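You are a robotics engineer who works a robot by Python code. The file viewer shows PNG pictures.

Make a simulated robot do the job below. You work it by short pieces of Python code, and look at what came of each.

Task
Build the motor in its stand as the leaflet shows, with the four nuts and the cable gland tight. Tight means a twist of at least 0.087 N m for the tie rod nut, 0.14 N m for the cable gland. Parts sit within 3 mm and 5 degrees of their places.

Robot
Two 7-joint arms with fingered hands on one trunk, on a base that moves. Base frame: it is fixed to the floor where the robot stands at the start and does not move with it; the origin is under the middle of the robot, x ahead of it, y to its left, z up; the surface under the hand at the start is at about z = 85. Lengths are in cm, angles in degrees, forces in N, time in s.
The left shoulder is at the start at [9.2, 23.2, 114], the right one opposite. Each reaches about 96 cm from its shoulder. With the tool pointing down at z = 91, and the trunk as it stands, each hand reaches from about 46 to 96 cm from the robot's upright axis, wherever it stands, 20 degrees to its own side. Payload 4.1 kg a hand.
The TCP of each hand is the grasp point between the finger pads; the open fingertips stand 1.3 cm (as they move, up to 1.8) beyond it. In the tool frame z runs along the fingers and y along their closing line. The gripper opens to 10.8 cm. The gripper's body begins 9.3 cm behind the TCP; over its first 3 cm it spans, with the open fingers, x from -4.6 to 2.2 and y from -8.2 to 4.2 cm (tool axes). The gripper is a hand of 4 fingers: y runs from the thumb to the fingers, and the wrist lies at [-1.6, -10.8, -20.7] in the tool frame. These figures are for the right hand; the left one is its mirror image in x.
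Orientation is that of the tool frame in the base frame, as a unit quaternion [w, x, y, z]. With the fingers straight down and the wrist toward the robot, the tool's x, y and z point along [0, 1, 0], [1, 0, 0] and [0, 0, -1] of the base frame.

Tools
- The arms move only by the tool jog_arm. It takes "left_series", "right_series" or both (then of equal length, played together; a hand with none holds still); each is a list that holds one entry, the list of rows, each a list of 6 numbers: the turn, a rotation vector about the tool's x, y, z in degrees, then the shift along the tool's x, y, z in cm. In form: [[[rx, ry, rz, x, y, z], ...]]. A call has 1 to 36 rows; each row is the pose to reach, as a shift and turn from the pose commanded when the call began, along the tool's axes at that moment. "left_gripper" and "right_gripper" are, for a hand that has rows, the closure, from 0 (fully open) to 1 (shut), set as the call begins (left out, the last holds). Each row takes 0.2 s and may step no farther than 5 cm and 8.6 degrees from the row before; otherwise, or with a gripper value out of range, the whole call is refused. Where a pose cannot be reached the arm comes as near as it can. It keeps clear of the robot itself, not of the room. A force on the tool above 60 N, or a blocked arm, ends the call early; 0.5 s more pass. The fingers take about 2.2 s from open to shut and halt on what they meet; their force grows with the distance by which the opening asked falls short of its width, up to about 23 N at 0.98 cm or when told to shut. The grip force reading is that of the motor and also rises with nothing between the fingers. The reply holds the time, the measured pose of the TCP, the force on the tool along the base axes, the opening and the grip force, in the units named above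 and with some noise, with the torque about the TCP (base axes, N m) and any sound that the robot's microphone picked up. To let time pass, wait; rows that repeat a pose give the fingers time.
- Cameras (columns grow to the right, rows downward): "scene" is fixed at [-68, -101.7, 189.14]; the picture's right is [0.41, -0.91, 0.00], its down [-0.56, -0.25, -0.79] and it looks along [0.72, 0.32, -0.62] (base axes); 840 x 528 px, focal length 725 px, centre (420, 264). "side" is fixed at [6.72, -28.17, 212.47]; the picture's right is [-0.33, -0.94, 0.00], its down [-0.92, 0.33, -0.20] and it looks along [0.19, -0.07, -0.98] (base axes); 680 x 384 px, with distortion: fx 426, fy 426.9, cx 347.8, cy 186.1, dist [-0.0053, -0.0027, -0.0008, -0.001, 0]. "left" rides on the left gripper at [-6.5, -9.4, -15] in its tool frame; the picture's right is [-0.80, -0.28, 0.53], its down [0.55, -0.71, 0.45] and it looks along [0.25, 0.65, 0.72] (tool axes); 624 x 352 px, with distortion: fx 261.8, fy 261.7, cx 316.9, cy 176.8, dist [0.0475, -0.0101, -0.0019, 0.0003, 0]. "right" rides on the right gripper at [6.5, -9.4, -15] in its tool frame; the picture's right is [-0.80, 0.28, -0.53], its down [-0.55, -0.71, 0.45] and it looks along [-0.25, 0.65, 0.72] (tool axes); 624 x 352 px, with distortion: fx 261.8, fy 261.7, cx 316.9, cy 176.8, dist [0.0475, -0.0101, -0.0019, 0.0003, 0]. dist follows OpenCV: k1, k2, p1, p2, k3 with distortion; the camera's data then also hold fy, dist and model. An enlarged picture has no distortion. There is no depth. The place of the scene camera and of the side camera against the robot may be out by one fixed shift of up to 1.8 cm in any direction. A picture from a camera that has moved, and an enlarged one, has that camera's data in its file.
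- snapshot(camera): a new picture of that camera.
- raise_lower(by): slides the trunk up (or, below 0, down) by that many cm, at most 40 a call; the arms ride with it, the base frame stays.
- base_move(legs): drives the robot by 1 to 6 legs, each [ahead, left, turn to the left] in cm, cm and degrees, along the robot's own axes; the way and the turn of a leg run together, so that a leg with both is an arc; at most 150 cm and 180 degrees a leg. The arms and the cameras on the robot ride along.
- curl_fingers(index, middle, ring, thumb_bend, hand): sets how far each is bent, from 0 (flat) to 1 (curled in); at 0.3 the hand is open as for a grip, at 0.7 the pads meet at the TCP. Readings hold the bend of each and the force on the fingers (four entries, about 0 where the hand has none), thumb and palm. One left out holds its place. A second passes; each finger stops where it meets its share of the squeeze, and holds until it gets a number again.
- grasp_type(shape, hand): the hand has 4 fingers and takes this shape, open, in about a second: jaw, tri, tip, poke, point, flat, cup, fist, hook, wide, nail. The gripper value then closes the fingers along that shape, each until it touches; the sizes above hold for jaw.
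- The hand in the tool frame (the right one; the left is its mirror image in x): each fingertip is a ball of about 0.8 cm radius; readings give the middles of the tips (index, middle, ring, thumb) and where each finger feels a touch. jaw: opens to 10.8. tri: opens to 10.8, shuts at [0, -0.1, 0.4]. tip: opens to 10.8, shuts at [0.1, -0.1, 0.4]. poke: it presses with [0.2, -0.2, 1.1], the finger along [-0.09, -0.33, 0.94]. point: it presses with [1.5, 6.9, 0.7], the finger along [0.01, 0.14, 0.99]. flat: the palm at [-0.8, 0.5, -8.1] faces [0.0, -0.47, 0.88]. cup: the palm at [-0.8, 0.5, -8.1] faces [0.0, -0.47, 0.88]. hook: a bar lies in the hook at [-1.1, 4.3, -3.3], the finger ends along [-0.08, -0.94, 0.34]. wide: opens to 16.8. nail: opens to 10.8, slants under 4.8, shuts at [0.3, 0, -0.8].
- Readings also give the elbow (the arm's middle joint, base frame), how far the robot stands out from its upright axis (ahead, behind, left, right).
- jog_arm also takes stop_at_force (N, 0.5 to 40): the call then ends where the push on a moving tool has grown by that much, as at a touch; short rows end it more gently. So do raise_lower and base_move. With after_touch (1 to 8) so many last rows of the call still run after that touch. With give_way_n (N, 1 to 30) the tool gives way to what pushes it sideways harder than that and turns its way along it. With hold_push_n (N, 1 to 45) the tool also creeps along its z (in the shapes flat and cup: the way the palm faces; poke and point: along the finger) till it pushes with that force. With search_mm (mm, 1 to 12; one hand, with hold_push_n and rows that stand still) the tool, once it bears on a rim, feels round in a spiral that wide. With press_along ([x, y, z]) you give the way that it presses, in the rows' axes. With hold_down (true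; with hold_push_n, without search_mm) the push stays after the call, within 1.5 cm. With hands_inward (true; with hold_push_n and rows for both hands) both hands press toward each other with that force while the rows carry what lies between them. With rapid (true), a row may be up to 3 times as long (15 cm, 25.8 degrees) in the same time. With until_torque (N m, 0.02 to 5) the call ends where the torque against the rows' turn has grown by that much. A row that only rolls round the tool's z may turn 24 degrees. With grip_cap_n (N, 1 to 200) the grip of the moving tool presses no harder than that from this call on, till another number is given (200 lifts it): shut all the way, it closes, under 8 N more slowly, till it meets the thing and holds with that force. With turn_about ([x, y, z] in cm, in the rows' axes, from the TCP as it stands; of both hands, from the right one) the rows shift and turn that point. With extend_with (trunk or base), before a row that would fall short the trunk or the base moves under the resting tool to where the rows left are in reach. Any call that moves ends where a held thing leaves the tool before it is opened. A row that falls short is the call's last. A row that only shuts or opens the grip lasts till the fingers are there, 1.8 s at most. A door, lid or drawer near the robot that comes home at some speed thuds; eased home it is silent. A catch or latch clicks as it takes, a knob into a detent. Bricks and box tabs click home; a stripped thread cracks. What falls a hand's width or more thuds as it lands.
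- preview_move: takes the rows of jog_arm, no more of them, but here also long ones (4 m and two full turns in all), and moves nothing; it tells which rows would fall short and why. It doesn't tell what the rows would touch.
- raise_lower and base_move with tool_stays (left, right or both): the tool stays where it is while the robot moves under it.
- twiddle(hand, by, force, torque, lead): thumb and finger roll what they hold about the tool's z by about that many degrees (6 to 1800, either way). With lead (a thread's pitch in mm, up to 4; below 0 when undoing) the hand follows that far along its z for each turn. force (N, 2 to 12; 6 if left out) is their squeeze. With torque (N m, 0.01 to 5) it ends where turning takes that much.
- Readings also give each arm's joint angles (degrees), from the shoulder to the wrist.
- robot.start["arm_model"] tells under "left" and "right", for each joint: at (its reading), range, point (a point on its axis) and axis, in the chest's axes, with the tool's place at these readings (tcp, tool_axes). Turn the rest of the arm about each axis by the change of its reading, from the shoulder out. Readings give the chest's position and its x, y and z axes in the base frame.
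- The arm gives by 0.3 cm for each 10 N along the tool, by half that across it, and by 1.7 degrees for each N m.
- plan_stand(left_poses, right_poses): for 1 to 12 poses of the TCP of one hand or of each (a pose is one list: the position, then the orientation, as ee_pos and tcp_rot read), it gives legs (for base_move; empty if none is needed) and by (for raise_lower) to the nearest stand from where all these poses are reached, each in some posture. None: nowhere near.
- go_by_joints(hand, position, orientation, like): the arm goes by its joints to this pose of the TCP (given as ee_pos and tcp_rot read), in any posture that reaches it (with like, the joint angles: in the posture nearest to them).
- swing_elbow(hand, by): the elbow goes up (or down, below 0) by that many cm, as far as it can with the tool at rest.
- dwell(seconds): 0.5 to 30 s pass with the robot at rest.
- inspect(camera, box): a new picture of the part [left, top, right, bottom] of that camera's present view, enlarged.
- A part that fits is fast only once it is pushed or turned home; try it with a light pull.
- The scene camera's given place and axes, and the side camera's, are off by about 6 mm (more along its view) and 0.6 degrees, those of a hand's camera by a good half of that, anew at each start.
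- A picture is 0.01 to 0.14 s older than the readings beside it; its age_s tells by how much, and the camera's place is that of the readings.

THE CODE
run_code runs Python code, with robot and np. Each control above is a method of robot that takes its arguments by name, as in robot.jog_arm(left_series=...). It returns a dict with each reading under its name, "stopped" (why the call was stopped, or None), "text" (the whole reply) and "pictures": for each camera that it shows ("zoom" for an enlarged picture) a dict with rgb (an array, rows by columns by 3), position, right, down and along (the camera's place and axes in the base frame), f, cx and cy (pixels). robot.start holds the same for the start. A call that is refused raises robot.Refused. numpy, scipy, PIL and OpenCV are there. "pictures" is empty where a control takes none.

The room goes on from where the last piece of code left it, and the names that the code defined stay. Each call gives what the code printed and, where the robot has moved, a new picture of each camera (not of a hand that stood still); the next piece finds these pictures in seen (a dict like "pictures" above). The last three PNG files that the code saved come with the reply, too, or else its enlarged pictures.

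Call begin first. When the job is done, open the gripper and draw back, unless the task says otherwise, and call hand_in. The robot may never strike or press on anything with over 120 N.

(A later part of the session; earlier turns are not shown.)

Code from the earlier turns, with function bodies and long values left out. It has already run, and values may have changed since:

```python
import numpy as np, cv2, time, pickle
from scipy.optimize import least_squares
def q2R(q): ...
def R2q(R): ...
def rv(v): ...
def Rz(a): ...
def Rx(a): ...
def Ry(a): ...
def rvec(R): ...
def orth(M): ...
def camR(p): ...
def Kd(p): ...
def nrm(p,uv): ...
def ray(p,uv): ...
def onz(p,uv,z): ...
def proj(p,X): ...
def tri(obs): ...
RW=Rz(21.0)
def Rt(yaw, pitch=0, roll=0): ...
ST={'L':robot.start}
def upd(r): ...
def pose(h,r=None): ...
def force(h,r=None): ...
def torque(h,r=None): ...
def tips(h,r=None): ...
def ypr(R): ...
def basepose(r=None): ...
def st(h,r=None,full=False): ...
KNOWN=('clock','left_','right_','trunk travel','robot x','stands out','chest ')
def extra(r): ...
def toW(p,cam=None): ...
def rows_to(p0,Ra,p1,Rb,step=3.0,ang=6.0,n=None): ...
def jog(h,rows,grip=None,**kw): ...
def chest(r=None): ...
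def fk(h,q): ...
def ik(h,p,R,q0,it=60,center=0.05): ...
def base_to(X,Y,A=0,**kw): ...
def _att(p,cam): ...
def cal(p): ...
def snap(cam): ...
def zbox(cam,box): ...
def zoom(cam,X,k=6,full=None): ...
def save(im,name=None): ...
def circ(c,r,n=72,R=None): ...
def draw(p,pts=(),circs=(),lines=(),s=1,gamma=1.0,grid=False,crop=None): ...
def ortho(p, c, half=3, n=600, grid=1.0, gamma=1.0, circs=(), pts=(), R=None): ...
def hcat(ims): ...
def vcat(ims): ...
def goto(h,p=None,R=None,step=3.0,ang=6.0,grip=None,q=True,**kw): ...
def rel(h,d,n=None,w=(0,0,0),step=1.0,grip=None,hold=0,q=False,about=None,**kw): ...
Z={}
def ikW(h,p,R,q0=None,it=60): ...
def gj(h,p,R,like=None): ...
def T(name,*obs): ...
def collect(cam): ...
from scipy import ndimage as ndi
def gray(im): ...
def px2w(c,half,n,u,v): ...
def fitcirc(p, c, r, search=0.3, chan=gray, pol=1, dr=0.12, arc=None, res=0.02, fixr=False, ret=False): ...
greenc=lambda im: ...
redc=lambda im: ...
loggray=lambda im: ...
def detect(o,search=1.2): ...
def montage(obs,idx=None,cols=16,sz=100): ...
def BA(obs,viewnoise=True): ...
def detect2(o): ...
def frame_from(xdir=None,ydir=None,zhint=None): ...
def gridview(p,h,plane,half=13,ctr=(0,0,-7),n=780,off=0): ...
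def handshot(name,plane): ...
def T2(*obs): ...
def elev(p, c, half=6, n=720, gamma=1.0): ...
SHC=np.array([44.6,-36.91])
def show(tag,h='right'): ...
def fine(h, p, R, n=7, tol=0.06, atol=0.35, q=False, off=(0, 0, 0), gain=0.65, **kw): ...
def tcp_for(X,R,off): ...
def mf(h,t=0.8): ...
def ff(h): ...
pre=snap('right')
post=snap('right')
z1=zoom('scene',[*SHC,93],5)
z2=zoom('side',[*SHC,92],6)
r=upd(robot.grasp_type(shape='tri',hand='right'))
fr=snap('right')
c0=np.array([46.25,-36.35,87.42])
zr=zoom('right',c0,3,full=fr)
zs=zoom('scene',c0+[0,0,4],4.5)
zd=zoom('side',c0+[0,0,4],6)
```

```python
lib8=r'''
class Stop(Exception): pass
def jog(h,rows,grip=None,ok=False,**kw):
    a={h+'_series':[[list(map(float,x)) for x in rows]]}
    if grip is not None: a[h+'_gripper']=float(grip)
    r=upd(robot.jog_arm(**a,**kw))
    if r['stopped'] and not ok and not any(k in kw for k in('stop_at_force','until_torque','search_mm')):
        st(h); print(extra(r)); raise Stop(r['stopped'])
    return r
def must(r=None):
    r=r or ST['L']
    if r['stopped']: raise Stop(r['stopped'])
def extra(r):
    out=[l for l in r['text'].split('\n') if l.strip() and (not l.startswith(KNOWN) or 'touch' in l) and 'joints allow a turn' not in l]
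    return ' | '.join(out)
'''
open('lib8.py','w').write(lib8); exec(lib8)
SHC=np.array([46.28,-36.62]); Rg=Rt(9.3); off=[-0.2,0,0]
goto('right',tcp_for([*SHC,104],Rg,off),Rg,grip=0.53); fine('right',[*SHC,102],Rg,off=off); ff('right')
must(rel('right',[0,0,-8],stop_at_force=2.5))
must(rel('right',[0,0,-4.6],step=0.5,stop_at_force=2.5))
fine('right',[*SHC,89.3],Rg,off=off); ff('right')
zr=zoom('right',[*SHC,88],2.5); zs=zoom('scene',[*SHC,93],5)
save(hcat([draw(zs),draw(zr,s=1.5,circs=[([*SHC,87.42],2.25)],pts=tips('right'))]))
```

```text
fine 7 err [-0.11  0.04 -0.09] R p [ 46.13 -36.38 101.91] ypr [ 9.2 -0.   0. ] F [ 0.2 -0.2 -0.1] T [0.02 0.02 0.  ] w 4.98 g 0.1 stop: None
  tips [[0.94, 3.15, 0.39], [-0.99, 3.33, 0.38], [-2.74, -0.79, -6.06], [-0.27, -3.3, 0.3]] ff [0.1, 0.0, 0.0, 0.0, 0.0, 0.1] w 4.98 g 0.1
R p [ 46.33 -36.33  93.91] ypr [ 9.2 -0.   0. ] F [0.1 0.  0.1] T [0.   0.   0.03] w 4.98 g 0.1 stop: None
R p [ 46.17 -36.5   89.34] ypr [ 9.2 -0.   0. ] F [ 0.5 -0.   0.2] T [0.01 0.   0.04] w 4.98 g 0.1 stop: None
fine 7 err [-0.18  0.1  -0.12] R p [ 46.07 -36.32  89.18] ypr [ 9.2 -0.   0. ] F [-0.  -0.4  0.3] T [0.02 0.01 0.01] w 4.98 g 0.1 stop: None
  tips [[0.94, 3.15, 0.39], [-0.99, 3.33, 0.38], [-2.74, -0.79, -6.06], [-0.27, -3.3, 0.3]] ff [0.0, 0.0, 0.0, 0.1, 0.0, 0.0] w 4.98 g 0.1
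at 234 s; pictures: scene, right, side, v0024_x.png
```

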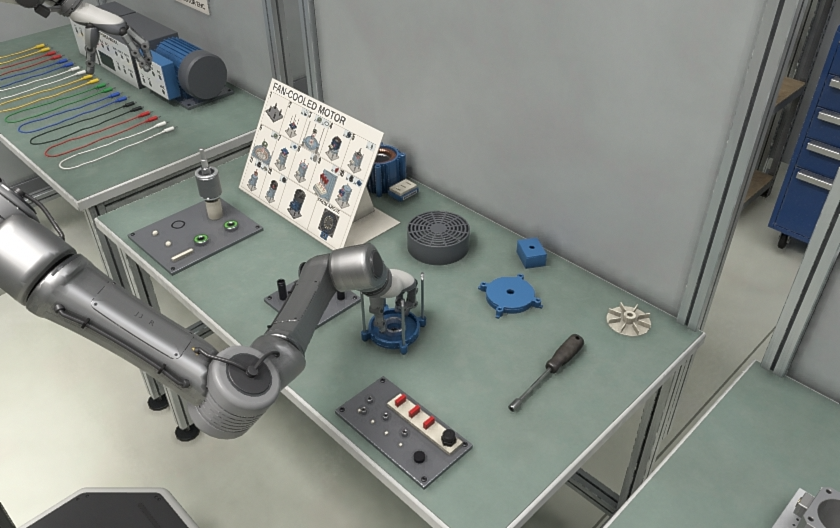

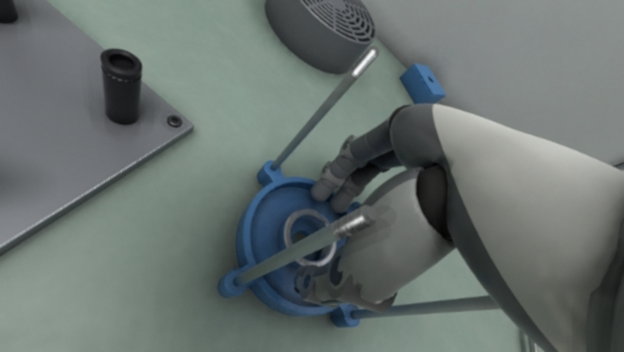

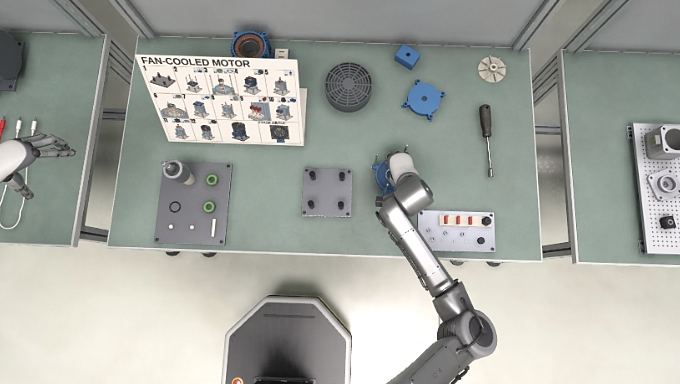

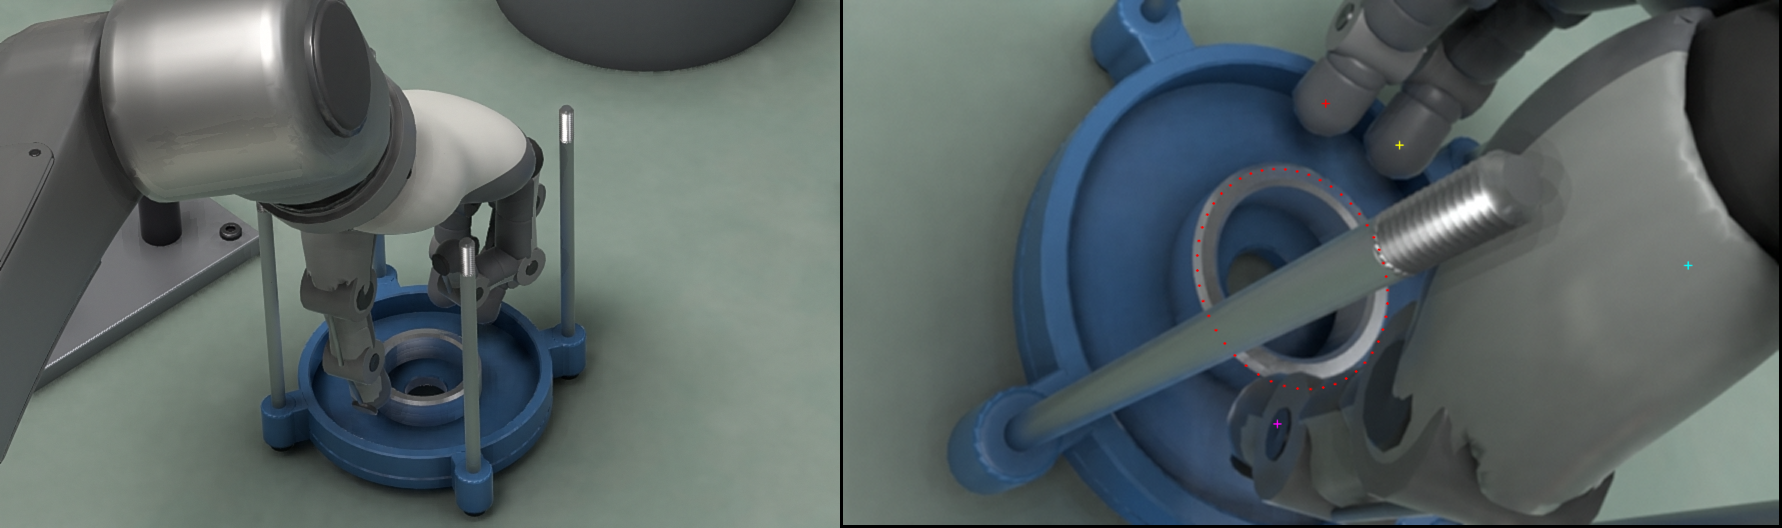

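```python
rel('right',[0.1,-0.05,-1.0],step=0.25,stop_at_force=2.5); ff('right')
if not ST['L']['stopped']:
    rel('right',[0,0,-1.3],step=0.1,stop_at_force=2.0); ff('right')
print(mf('right')); st('right'); print(extra(ST['L']))
zr=zoom('right',[*SHC,87.5],2.5); zs=zoom('scene',[*SHC,92],5)
save(hcat([draw(zs),draw(zr,s=1.5,circs=[([*SHC,87.42],2.25)],pts=tips('right'))]))
```

```text
R p [ 46.28 -36.43  88.28] ypr [ 9.2 -0.   0. ] F [0.4 0.5 0. ] T [ 0.04 -0.01  0.  ] w 4.98 g 0.1 stop: None
  tips [[0.94, 3.15, 0.39], [-0.99, 3.33, 0.38], [-2.74, -0.79, -6.06], [-0.27, -3.3, 0.3]] ff [0.0, 0.0, 0.0, 0.0, 0.0, 0.0] w 4.98 g 0.1
R p [ 46.4  -36.4   87.48] ypr [ 9.2  0.1 -0.1] F [-1.1 -0.5  1.3] T [-0.01 -0.05  0.02] w 4.97 g 0.0 stop: stopped in row 12 (right hand): the force on the tool changed by as much as was asked; the commanded pose now lies on the row's line, as far along as the tool got
    right_touch: [-, [-1.14, 4.25, 0.53], -, -] | stopped in row 12 (right hand): the force on the tool changed by as much as was asked; the commanded pose now lies on the row's line, as far along as the tool got
  tips [[1.02, 3.32, 0.33], [-1.12, 3.33, 0.59], [-2.74, -0.79, -6.06], [-0.3, -3.41, 0.29]] ff [0.1, 1.1, 0.0, 0.0, 0.0, 0.0] w 4.97 g 0.0
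[-0.894  0.096  1.32 ]
R p [ 46.41 -36.44  87.47] ypr [ 9.2 -0.   0. ] F [-0.6  0.7  1.2] T [ 0.02 -0.05 -0.05] w 4.99 g 0.0 stop: None
right_touch: [-, [-1.11, 4.23, 0.51], -, -]
at 239 s; pictures: scene, right, side, v0025_x.png
```

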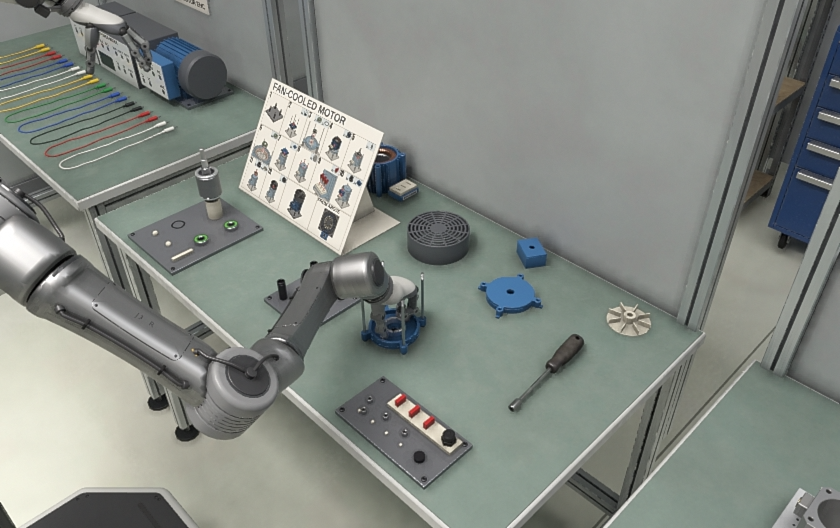

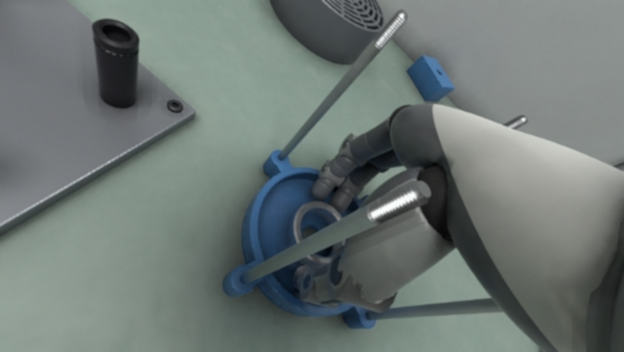

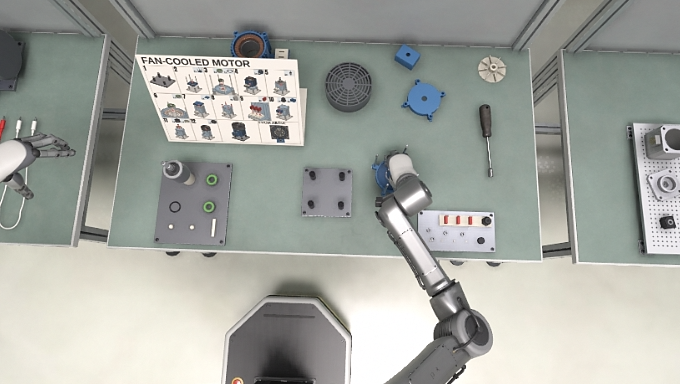

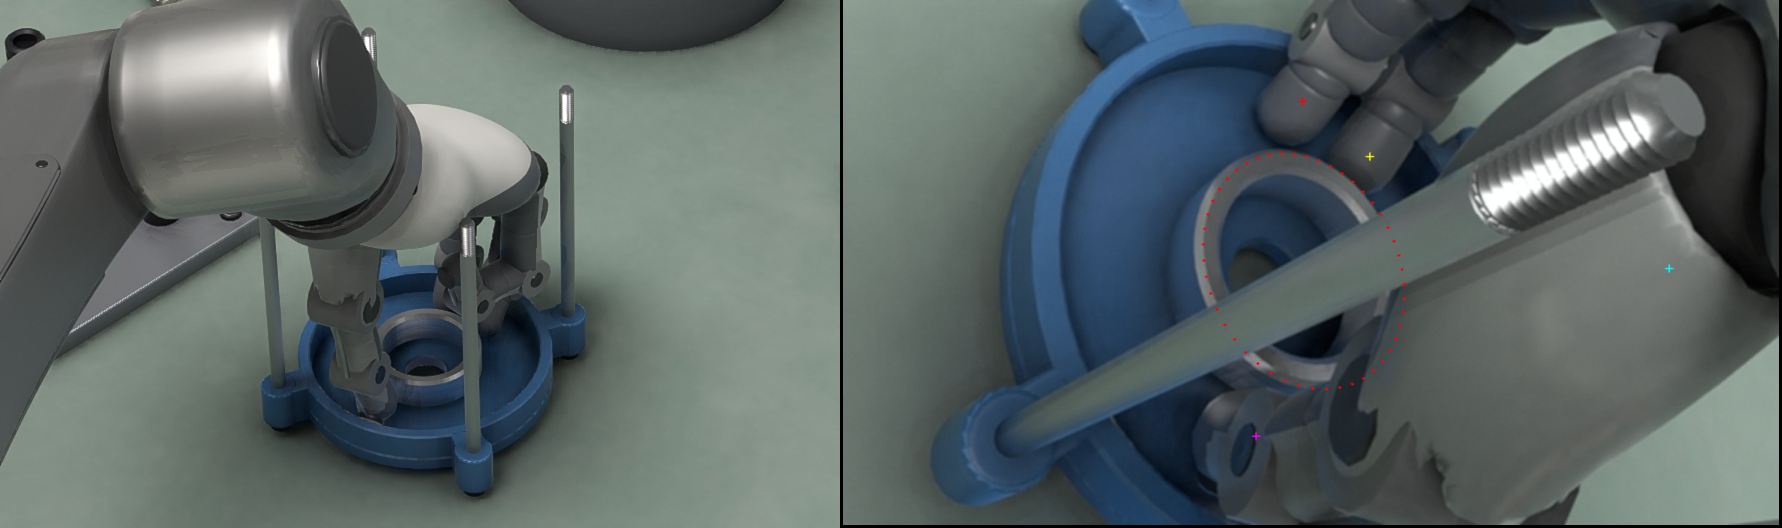

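```python
r=jog('right',[[0]*6]*3,0.57); ff('right'); print(extra(r))
rel('right',[-0.1,0,-0.8],step=0.1,stop_at_force=2.0); ff('right'); print(mf('right')); print(extra(ST['L']))
```

```text
tips [[0.83, 3.04, 0.43], [-0.93, 3.13, 0.41], [-2.74, -0.79, -6.06], [-0.3, -3.21, 0.35]] ff [0.1, 0.5, 0.0, 0.0, 0.1, 0.1] w 4.66 g 0.1
right_touch: [-, [-1.39, 2.9, 1.26], -, -]
R p [ 46.42 -36.39  87.46] ypr [ 9.2 -0.   0. ] F [-0.7 -0.4  1.1] T [-0.02 -0.01  0.01] w 4.71 g 0.0 stop: stopped in row 3 (right hand): the force on the tool changed by as much as was asked; the commanded pose now lies on the row's line, as far along as the tool got
    right_touch: [-, [-1.26, 3.0, 1.26], -, -] | stopped in row 3 (right hand): the force on the tool changed by as much as was asked; the commanded pose now lies on the row's line, as far along as the tool got
  tips [[0.83, 3.04, 0.43], [-0.94, 3.13, 0.38], [-2.74, -0.79, -6.06], [-0.3, -3.21, 0.35]] ff [0.1, 0.4, 0.1, 0.0, 0.1, 0.0] w 4.71 g 0.0
[0.196 0.075 0.37 ]
at 242 s; pictures: scene, right, side
```

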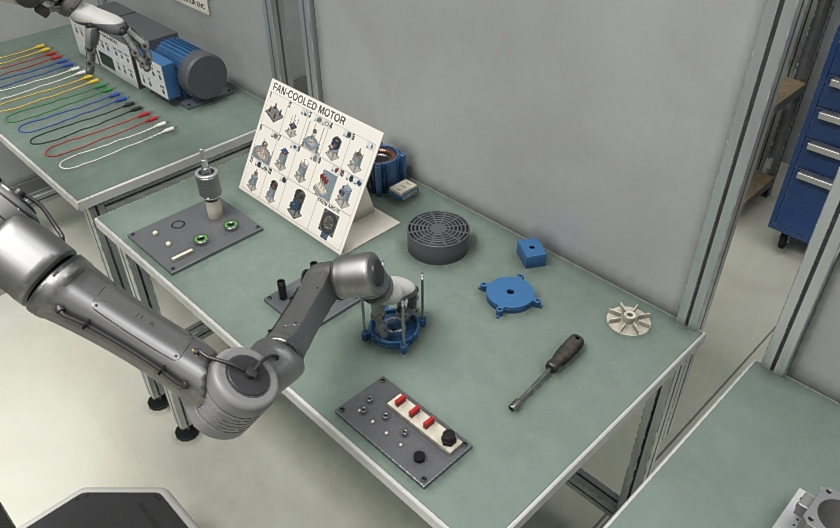

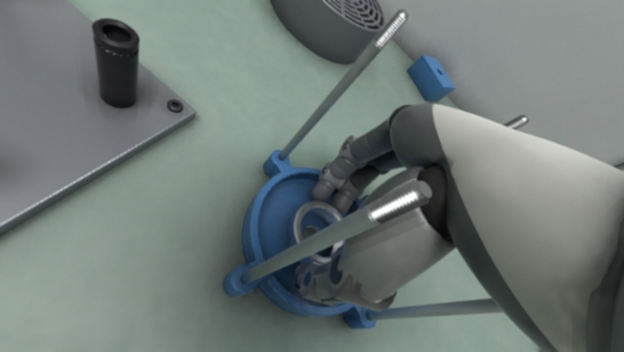

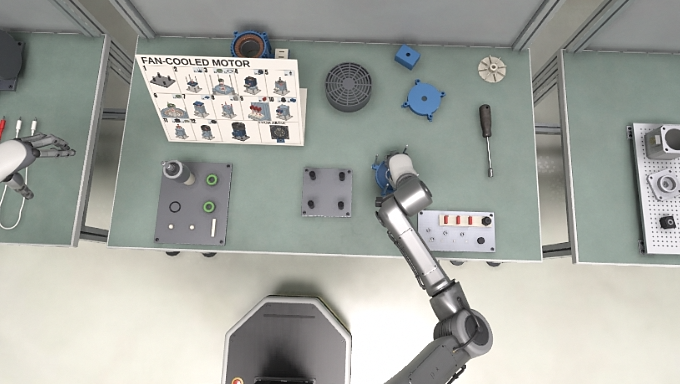

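```python
r=jog('right',[[0]*6]*5,0.67,grip_cap_n=18); st('right'); ff('right'); print(extra(r)); print(mf('right'))
pre=zbox('right',[200,100,480,330])
rel('right',[0,0,0.6],step=0.2,hold=1); ff('right')
for i in range(3):
    print(mf('right',1.5)); ff('right'); print(extra(ST['L']))
post=zbox('right',[200,100,480,330])
zs=zoom('scene',[*SHC,92],5)
save(hcat([draw(zs),cv2.resize(cv2.addWeighted(pre['rgb'],.5,post['rgb'],.5,0),None,fx=1.5,fy=1.5)]))
```

```text
R p [ 46.41 -36.42  87.47] ypr [ 9.1 -0.1 -0.1] F [-0.4 -0.5  1. ] T [-0.02  0.05 -0.04] w 3.83 g 6.3 stop: None
  tips [[0.95, 2.54, 0.45], [-0.9, 2.81, 0.4], [-2.73, -0.58, -7.15], [-0.22, -2.78, 0.32]] ff [2.1, 4.5, 0.1, 0.0, 6.2, 0.1] w 3.83 g 6.3
right_touch: [[0.7, 2.11, 0.41], [-0.87, 2.17, 0.47], -, [-0.27, -2.19, 0.31]]
[ 0.181 -0.445  0.77 ]
R p [ 46.23 -36.34  88.26] ypr [ 9.2 -0.   0. ] F [-1.  -0.3  3.6] T [0.03 0.01 0.02] w 3.93 g 4.8 stop: None
    right_touch: [[0.68, 1.95, 0.82], [-0.99, 2.06, 0.66], -, [-0.15, -2.12, 0.69]]
  tips [[0.88, 2.45, 0.46], [-0.97, 2.5, 0.27], [-2.67, -0.39, -7.0], [-0.21, -2.53, 0.22]] ff [0.8, 2.4, 0.0, 0.0, 4.1, 0.0] w 3.93 g 4.8
[-0.472  0.365  4.27 ]
  tips [[1.03, 2.47, 0.4], [-1.03, 2.5, 0.38], [-2.64, -0.76, -6.46], [-0.25, -2.57, 0.35]] ff [0.1, 2.5, 0.0, 0.0, 2.3, 0.0] w 3.61 g 2.0
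right_touch: [-, [-0.88, 2.15, 0.86], -, [-0.19, -2.09, 0.82]]
[0.287 0.089 3.76 ]
  tips [[0.86, 2.45, 0.37], [-0.94, 2.49, 0.33], [-2.74, -0.65, -6.67], [-0.22, -2.46, 0.34]] ff [1.3, 2.7, 0.1, 0.0, 3.6, 0.0] w 3.61 g 3.0
right_touch: [[0.76, 2.0, 0.88], [-0.91, 2.1, 0.84], -, [-0.26, -2.09, 0.81]]
[0.243 0.147 3.71 ]
  tips [[0.89, 2.51, 0.38], [-0.91, 2.7, 0.39], [-2.69, -0.69, -6.28], [-0.17, -2.57, 0.27]] ff [0.4, 2.9, 0.0, 0.0, 2.9, 0.0] w 3.63 g 4.4
right_touch: [[0.73, 2.02, 0.86], [-0.89, 2.15, 0.89], -, [-0.14, -2.15, 0.84]]
at 250 s; pictures: scene, right, side, v0026_x.png
```

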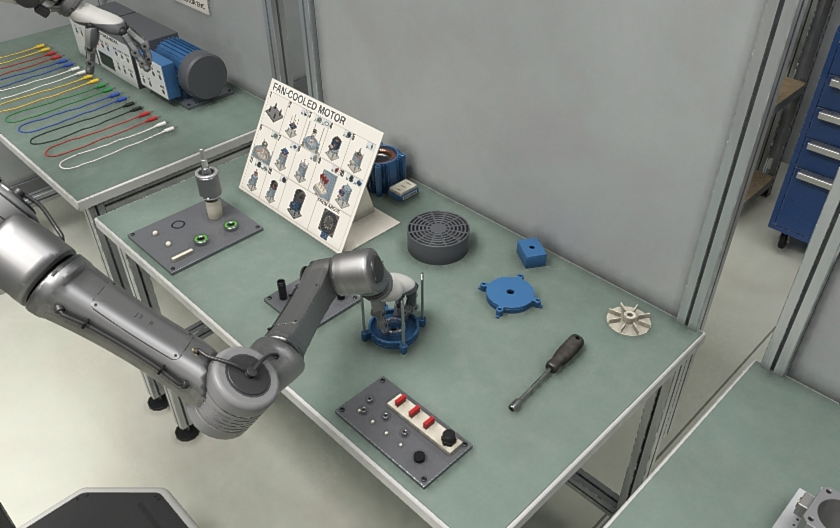

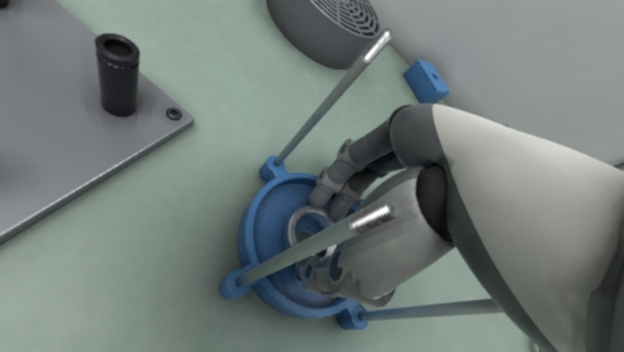

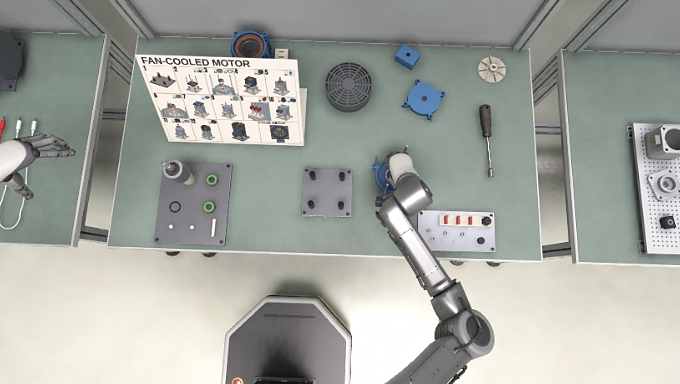

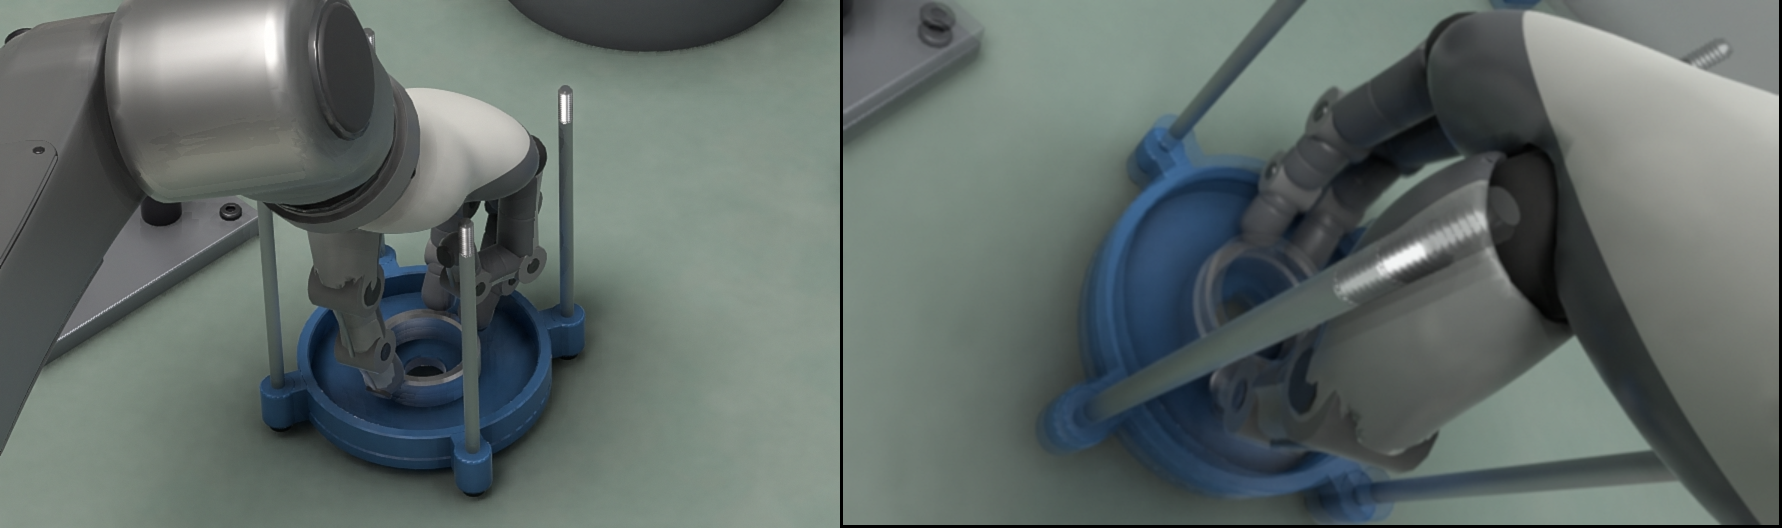

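```python
r=jog('right',[[0]*6]*4,0.57,ok=True); ff('right'); print(extra(r))
rel('right',[0,0,-1.1],step=0.1,stop_at_force=2.0); ff('right'); print(mf('right')); print(extra(ST['L']))
r=jog('right',[[0]*6]*8,1.0,grip_cap_n=200,ok=True); st('right'); ff('right'); print(extra(r)); print(mf('right'))
pre=zbox('right',[200,100,480,330])
for i in range(3):
    rel('right',[0,0,0.15],n=1,hold=3,ok=True); ff('right'); print(RW@np.array(ST['L']['right_mean force']))
post=zbox('right',[200,100,480,330])
save(hcat([draw(pre),draw(post)]))
```

```text
tips [[1.01, 3.0, 0.38], [-0.96, 2.99, 0.35], [-2.76, -0.66, -5.96], [-0.29, -3.15, 0.33]] ff [0.0, 0.1, 0.1, 0.1, 0.1, 0.0] w 4.68 g 0.0

R p [ 46.39 -36.37  87.42] ypr [ 9.2 -0.1  0.1] F [-0.6 -0.6  0.5] T [-0.01 -0.    0.  ] w 4.71 g 0.0 stop: stopped in row 10 (right hand): the force on the tool changed by as much as was asked; the commanded pose now lies on the row's line, as far along as the tool got
    stopped in row 10 (right hand): the force on the tool changed by as much as was asked; the commanded pose now lies on the row's line, as far along as the tool got
  tips [[0.98, 3.15, 0.33], [-0.96, 2.99, 0.35], [-2.76, -0.66, -5.96], [-0.29, -3.15, 0.33]] ff [0.3, 0.1, 0.0, 0.1, 0.0, 0.1] w 4.71 g 0.0
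[-0.06   0.073  0.18 ]

R p [ 46.37 -36.35  87.4 ] ypr [ 9.2 -0.1  0.1] F [-1.   1.  -0.8] T [-0.02  0.    0.02] w 3.65 g 23.1 stop: None
  tips [[1.03, 2.4, 0.42], [-0.98, 2.72, 0.44], [-2.64, -0.48, -7.1], [-0.22, -2.74, 0.28]] ff [9.8, 10.3, 0.0, 0.0, 20.7, 0.0] w 3.65 g 23.1
right_touch: [[0.61, 1.98, 0.39], [-0.9, 2.28, 0.4], -, [-0.3, -2.22, 0.39]]
[-0.745  1.021 -0.23 ]
R p [ 46.4  -36.38  87.42] ypr [ 9.2 -0.1  0.1] F [-0.2  0.3 -3.1] T [-0.02 -0.02  0.  ] w 3.62 g 22.4 stop: None
    right_touch: [[0.68, 1.97, 0.4], [-0.96, 2.14, 0.34], -, [-0.34, -2.19, 0.32]]
  tips [[1.03, 2.4, 0.42], [-0.98, 2.72, 0.44], [-2.64, -0.48, -7.1], [-0.22, -2.74, 0.28]] ff [9.3, 10.3, 0.1, 0.1, 20.2, 0.1] w 3.62 g 22.4
[-0.702  0.684 -2.25 ]
R p [ 46.31 -36.5   87.67] ypr [ 9.2 -0.1  0.1] F [-0.8 -0.8 -3.4] T [ 0.02  0.02 -0.01] w 3.64 g 23.0 stop: None
    right_touch: [[0.64, 1.98, 0.41], [-0.9, 2.14, 0.39], -, [-0.33, -2.25, 0.35]]
  tips [[1.03, 2.4, 0.42], [-0.98, 2.72, 0.44], [-2.64, -0.48, -7.1], [-0.22, -2.74, 0.28]] ff [9.3, 10.0, 0.0, 0.1, 19.8, 0.0] w 3.64 g 23.0
[-0.166  0.097 -3.79 ]
R p [ 46.23 -36.51  87.64] ypr [ 9.2 -0.1  0.1] F [-0.7  0.2 -4.1] T [0.   0.   0.01] w 3.64 g 23.1 stop: None
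    right_touch: [[0.73, 1.92, 0.41], [-0.98, 2.19, 0.39], -, [-0.19, -2.17, 0.28]]
  tips [[0.9, 2.47, 0.4], [-0.98, 2.72, 0.44], [-2.64, -0.48, -7.1], [-0.22, -2.74, 0.28]] ff [9.3, 10.1, 0.0, 0.0, 19.7, 0.0] w 3.64 g 23.1
[-0.226  0.17  -4.2  ]
at 262 s; pictures: scene, right, side, v0027_x.png
```

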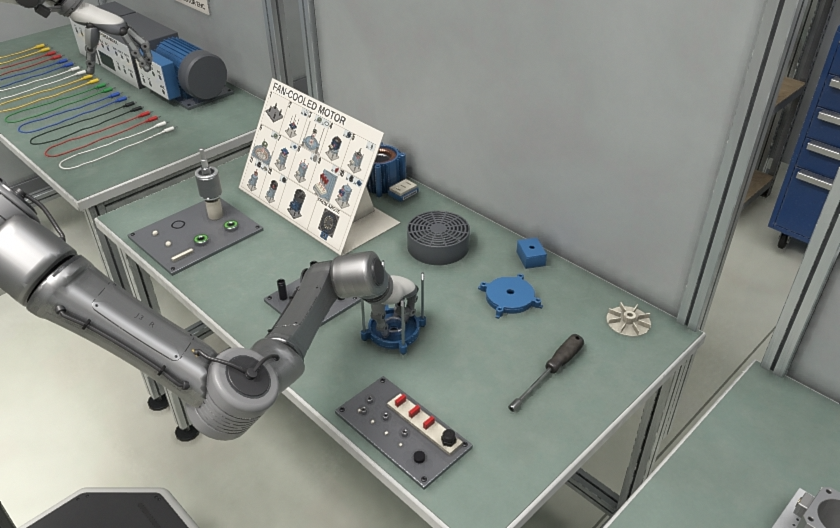

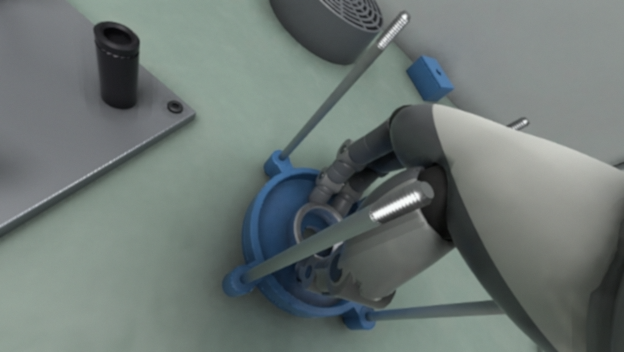

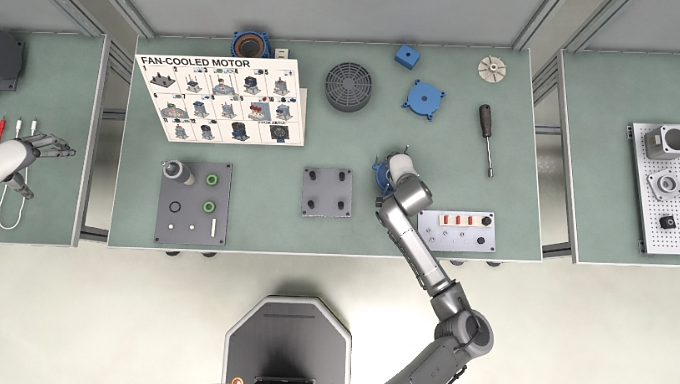

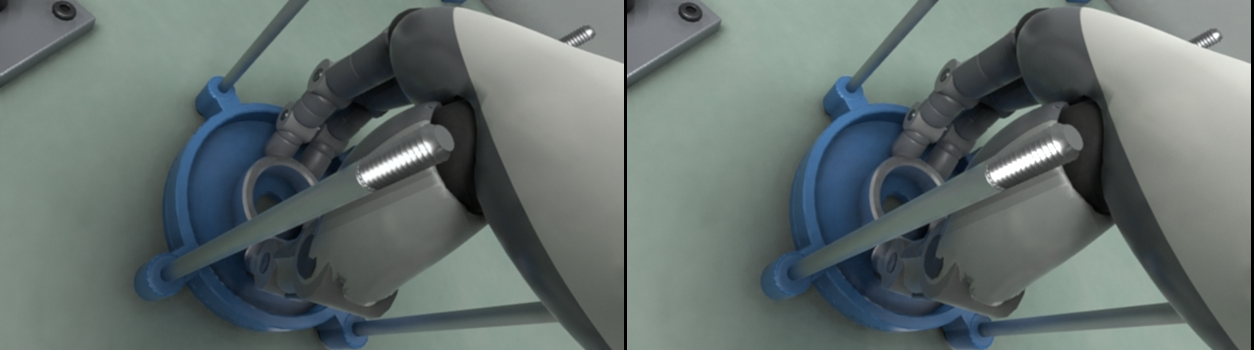

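```python
rel('right',[0,0,0.3],n=2,hold=2); a=zbox('right',[200,100,480,330])
for i in range(2):
    print(mf('right',4)); ff('right'); print(extra(ST['L']))
b=zbox('right',[200,100,480,330])
def shift(a,b,box):
    A=gray(a['rgb'])[box[1]:box[3],box[0]:box[2]]; B=gray(b['rgb'])[box[1]:box[3],box[0]:box[2]]
    w=cv2.createHanningWindow(A.shape[::-1],cv2.CV_32F); return np.round(cv2.phaseCorrelate(A.astype(np.float32),B.astype(np.float32),w)[0],2)
for box in ([125,245,195,310],[185,65,250,130],[340,115,460,200]): print(shift(pre,a,box),shift(a,b,box))
```

```text
R p [ 46.34 -36.45  87.94] ypr [ 9.2 -0.1  0.1] F [-0.2  0.  -4.6] T [-0.    0.01 -0.01] w 3.6 g 23.2 stop: None
    right_touch: [[0.67, 2.03, 0.42], [-0.97, 2.22, 0.43], -, [-0.28, -2.22, 0.28]]
[ 0.011 -0.028 -4.3  ]
  tips [[1.05, 2.52, 0.42], [-0.82, 2.75, 0.41], [-2.64, -0.48, -7.1], [-0.22, -2.74, 0.28]] ff [9.6, 11.0, 0.0, 0.1, 19.9, 0.1] w 3.6 g 23.0
right_touch: [[0.78, 1.97, 0.43], [-0.8, 2.26, 0.44], -, [-0.16, -2.2, 0.28]]
[-0.026  0.012 -4.2  ]
  tips [[1.05, 2.52, 0.42], [-0.91, 2.76, 0.42], [-2.64, -0.48, -7.1], [-0.22, -2.74, 0.28]] ff [8.8, 11.0, 0.1, 0.0, 19.5, 0.0] w 3.52 g 22.5
right_touch: [[0.79, 1.99, 0.41], [-0.84, 2.15, 0.35], -, [-0.34, -2.28, 0.36]]
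[ 0.25 -0.33] [-0.79 -0.14]
[ 0.39 -0.22] [-1.08  1.04]
[13.07  2.1 ] [-17.08  -9.65]
at 271 s; pictures: scene, side, 512_zoom.png, 515_zoom.png
```

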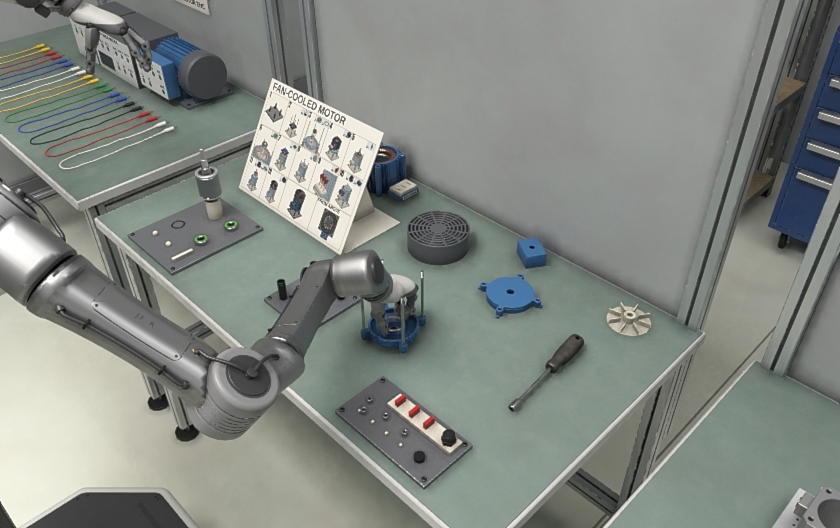

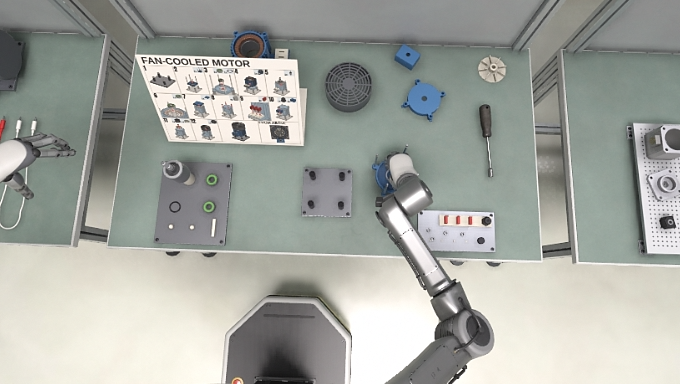

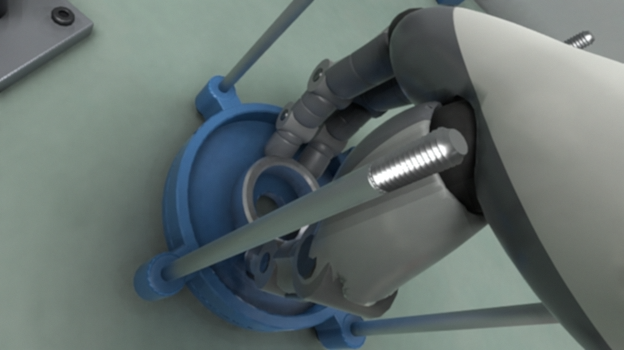

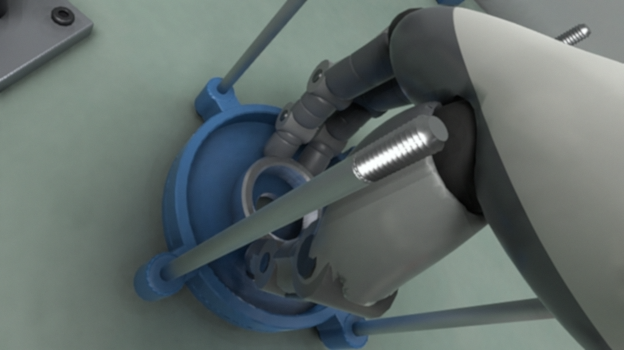

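```python
lib9=r'''
def samples(prims,cam_o,ds=0.25):
    # returns points and tangents in the object frame; cam_o: camera position in the object frame
    P=[];Tn=[]
    for pr in prims:
        if pr[0]=='c':
            c=np.array(pr[1],float); r=pr[2]; n=max(16,int(2*np.pi*r/ds)); a=np.linspace(0,2*np.pi,n,endpoint=False)
            rad=np.c_[np.cos(a),np.sin(a),0*a]; tg=np.c_[-np.sin(a),np.cos(a),0*a]; keep=np.ones(n,bool)
            if len(pr)>3:
                v=cam_o-c; v=v[:2]/np.linalg.norm(v[:2]); f=rad[:,:2]@v
                keep=f>0.1 if pr[3]=='near' else f<-0.1
            P.append((c+r*rad)[keep]);Tn.append(tg[keep])
        elif pr[0]=='s':
            a=np.array(pr[1],float);b=np.array(pr[2],float);r=pr[3]; L=np.linalg.norm(b-a); t=(b-a)/L
            v=cam_o-a; v=v-t*(v@t); D=np.linalg.norm(v); v/=D; u=np.cross(t,v); 
            if D<=r*1.05: continue
            cs=r/D; sn=np.sqrt(1-cs*cs); n=max(3,int(L/ds))
            for sg in(1,-1):
                P.append(a+np.outer(np.linspace(0,L,n),t)+r*(cs*v+sg*sn*u)); Tn.append(np.tile(t,(n,1)))
        elif pr[0]=='l':
            a=np.array(pr[1],float);b=np.array(pr[2],float); L=np.linalg.norm(b-a); n=max(3,int(L/ds))
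            P.append(a+np.outer(np.linspace(0.03,0.97,n),b-a)); Tn.append(np.tile((b-a)/L,(n,1)))
    return np.vstack(P),np.vstack(Tn)
def fitpose(pics,prims,t,R,free=(1,1,1,1,1,1),search=(0.3,0.15,0.08,0.05),ds=0.2,masks=None,prior=(2,2,2,10,10,10),verbose=True,minw=1.5):
    t=np.array(t,float); R=R.copy(); free=np.array(free,bool); t0=t.copy(); R0_=R.copy()
    IM=[ndi.gaussian_filter(np.log(p['rgb'].astype(np.float32)+25)*100,(1,1,0)) for p in pics]
    for sr in search:
        D=[]
        for ip,(p,im) in enumerate(zip(pics,IM)):
            P,Tn=samples(prims[ip] if isinstance(prims,dict) else prims,R.T@(p['position']-t),ds); Xw=t+P@R.T; dep=(Xw-p['position'])@p['along']
            k=dep>2; P=P[k];Tn=Tn[k];Xw=Xw[k];dep=dep[k]
            U=proj(p,Xw); U2=proj(p,Xw+0.01*Tn@R.T); d=U2-U; d/=np.linalg.norm(d,axis=1)[:,None]+1e-9; N=np.c_[-d[:,1],d[:,0]]
            H,W=im.shape[:2]; k=(U[:,0]>6)&(U[:,0]<W-7)&(U[:,1]>6)&(U[:,1]<H-7)
            if masks is not None and masks[ip] is not None: k&=~masks[ip](Xw,U)
            P,U,N,dep=P[k],U[k],N[k],dep[k]
            if len(P)==0: D.append(None); continue
            sc=p['f']/dep; s=np.linspace(-1,1,41); rng=np.maximum(sr*sc,2.0); off=np.outer(rng,s)
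            def smp(o): return np.stack([ndi.map_coordinates(im[...,c],[U[:,1:2]+N[:,1:2]*o,U[:,0:1]+N[:,0:1]*o],order=1,mode='nearest') for c in range(3)],-1)
            g=np.linalg.norm(smp(off+0.7)-smp(off-0.7),axis=-1)/1.4
            j=(g*np.exp(-0.5*s*s)).argmax(1); ii=np.arange(len(j)); gm=g[ii,j]
            w=np.clip((gm-minw)/6,0,1)*((j>1)&(j<39))
            D.append((p,P,U+N*off[ii,j][:,None],N,w,sc))
        def res(x):
            y=np.zeros(6); y[free]=x; Rn=rv(y[3:])@R; tn=t+y[:3]; out=[]
            for d in D:
                if d is None: continue
                p,P,Q,N,w,sc=d; out.append(((proj(p,tn+P@Rn.T)-Q)*N).sum(1)/sc*np.sqrt(w)/max(sr/4,0.012))
            out.append((np.r_[tn-t0,rvec(Rn@R0_.T)]/np.array(prior)))
            return np.concatenate(out)
        s=least_squares(res,np.zeros(free.sum()),loss='cauchy',f_scale=1.0,diff_step=None,x_scale=np.array([1,1,1,10,10,10.])[free]); y=np.zeros(6); y[free]=s.x; R=rv(y[3:])@R; t=t+y[:3]
    e=s.fun[:-6]; w=np.concatenate([d[4] for d in D if d is not None]); 
    if verbose: print('fit t',np.round(t,2),'yaw/tilt',np.round(ang3(R),2),'inliers %d/%d'%(((np.abs(e)<1.5)&(w>0.2)).sum(),len(w)))
    return t,R
def ang3(R):
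    # yaw, and lean of the object's up axis toward +X and +Y, in degrees
    return np.array([np.degrees(np.arctan2(R[1,0],R[0,0])),np.degrees(np.arcsin(R[0,2])),np.degrees(np.arcsin(R[1,2]))])
def over(p,models,s=1,gamma=1.0,ds=0.2):
    im=draw(p,s=s,gamma=gamma); cols=[(255,0,0),(255,255,0),(0,255,255),(255,0,255)]
    for i,(prims,t,R) in enumerate(models):
        P,_=samples(prims,R.T@(p['position']-t),ds); X=t+P@R.T; X=X[(X-p['position'])@p['along']>2]
        for uv in proj(p,X):
            if -9<uv[0]<2000 and -9<uv[1]<2000: cv2.circle(im,(int(((uv[0]+.5)*s-.5)*16),int(((uv[1]+.5)*s-.5)*16)),10,cols[i%4],-1,cv2.LINE_AA,4)
    return im
def quad(r,a0=45): return [np.array([r*np.cos(np.radians(a0+90*i)),r*np.sin(np.radians(a0+90*i)),0]) for i in range(4)]
EZ=np.array([0,0,1.])
M_SH=[('c',[0,0,0],2.25),('c',[0,0,0],5.13),('c',[0,0,0],4.65)]+[('s',q+0.4*EZ,q+10*EZ,0.29) for q in quad(6.2)]+[('s',q-0.1*EZ,q-1.7*EZ,0.75) for q in quad(6.2)]
M_ST=[('c',q,0.88,'far') for q in quad(6.2)]+[('s',q-0.6*EZ,q-4.5*EZ,0.88) for q in quad(6.2)]+[('c',q-4.75*EZ,0.88,'near') for q in quad(6.2)]
'''
open('lib9.py','w').write(lib9); exec(lib9)
STC=np.array([40.76,-16.91,90.7]); STY=-0.4
t_,R_=fitpose([Z['sc_stand'],Z['sd_mid']],M_ST,STC,Rz(STY)); 
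im1=hcat([over(Z['sc_stand'],[(M_ST,t_,R_)]),over(Z['sd_mid'],[(M_ST,t_,R_)],s=1.3)])
t2,R2=fitpose([Z['sc_shield'],Z['sd_mid']],M_SH,[44.6,-36.91,87.42],Rz(21.6)); 
save(vcat([im1,hcat([over(Z['sc_shield'],[(M_SH,t2,R2)]),over(Z['sd_mid'],[(M_SH,t2,R2)],s=1.3)])]))
rel('right',[0,0,6.7],step=1.0)
goto('right',[40.76,-16.7,94.6],Rt(-10.5),step=1.5,ang=3); st('right'); ff('right'); print(extra(ST['L']))
pr=zbox('right',[110,10,530,352]); ps=zoom('scene',STC+[0,0,4],5)
P0,Rr=pose('right'); ts,Rs=fitpose([pr],M_SH,P0+Rr@np.array([-0.15,0,0.0]),Rz(0),search=(0.5,0.3,0.15,0.08,0.05))
tt,RT=fitpose([pr],M_ST,STC,Rz(STY),free=(1,1,1,0,0,1))
save(hcat([over(pr,[(M_SH,ts,Rs),(M_ST,tt,RT)],s=1.5),over(ps,[(M_SH,ts,Rs),(M_ST,t_,R_)])]))
```

```text
fit t [ 40.76 -16.88  90.78] yaw/tilt [-0.29 -0.05 -0.21] inliers 322/507
fit t [ 44.65 -36.87  87.3 ] yaw/tilt [21.73 -0.21 -0.12] inliers 915/1618
R p [ 46.23 -36.52  90.83] ypr [ 9.2 -0.1  0.1] F [0.6 0.4 0.1] T [ 0.    0.   -0.03] w 1.02 g 0.3 stop: stopped in row 5 (right hand): the held thing left the tool; the commanded pose is now the measured one
stopped in row 5 (right hand): the held thing left the tool; the commanded pose is now the measured one
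Traceback (most recent call last):
  File "code40", line 75, in <module>
    rel('right',[0,0,6.7],step=1.0)
    ~~~^^^^^^^^^^^^^^^^^^^^^^^^^^^^
Stop: stopped in row 5 (right hand): the held thing left the tool; the commanded pose is now the measured one
at 273 s; pictures: scene, right, side, v0028_x.png
```

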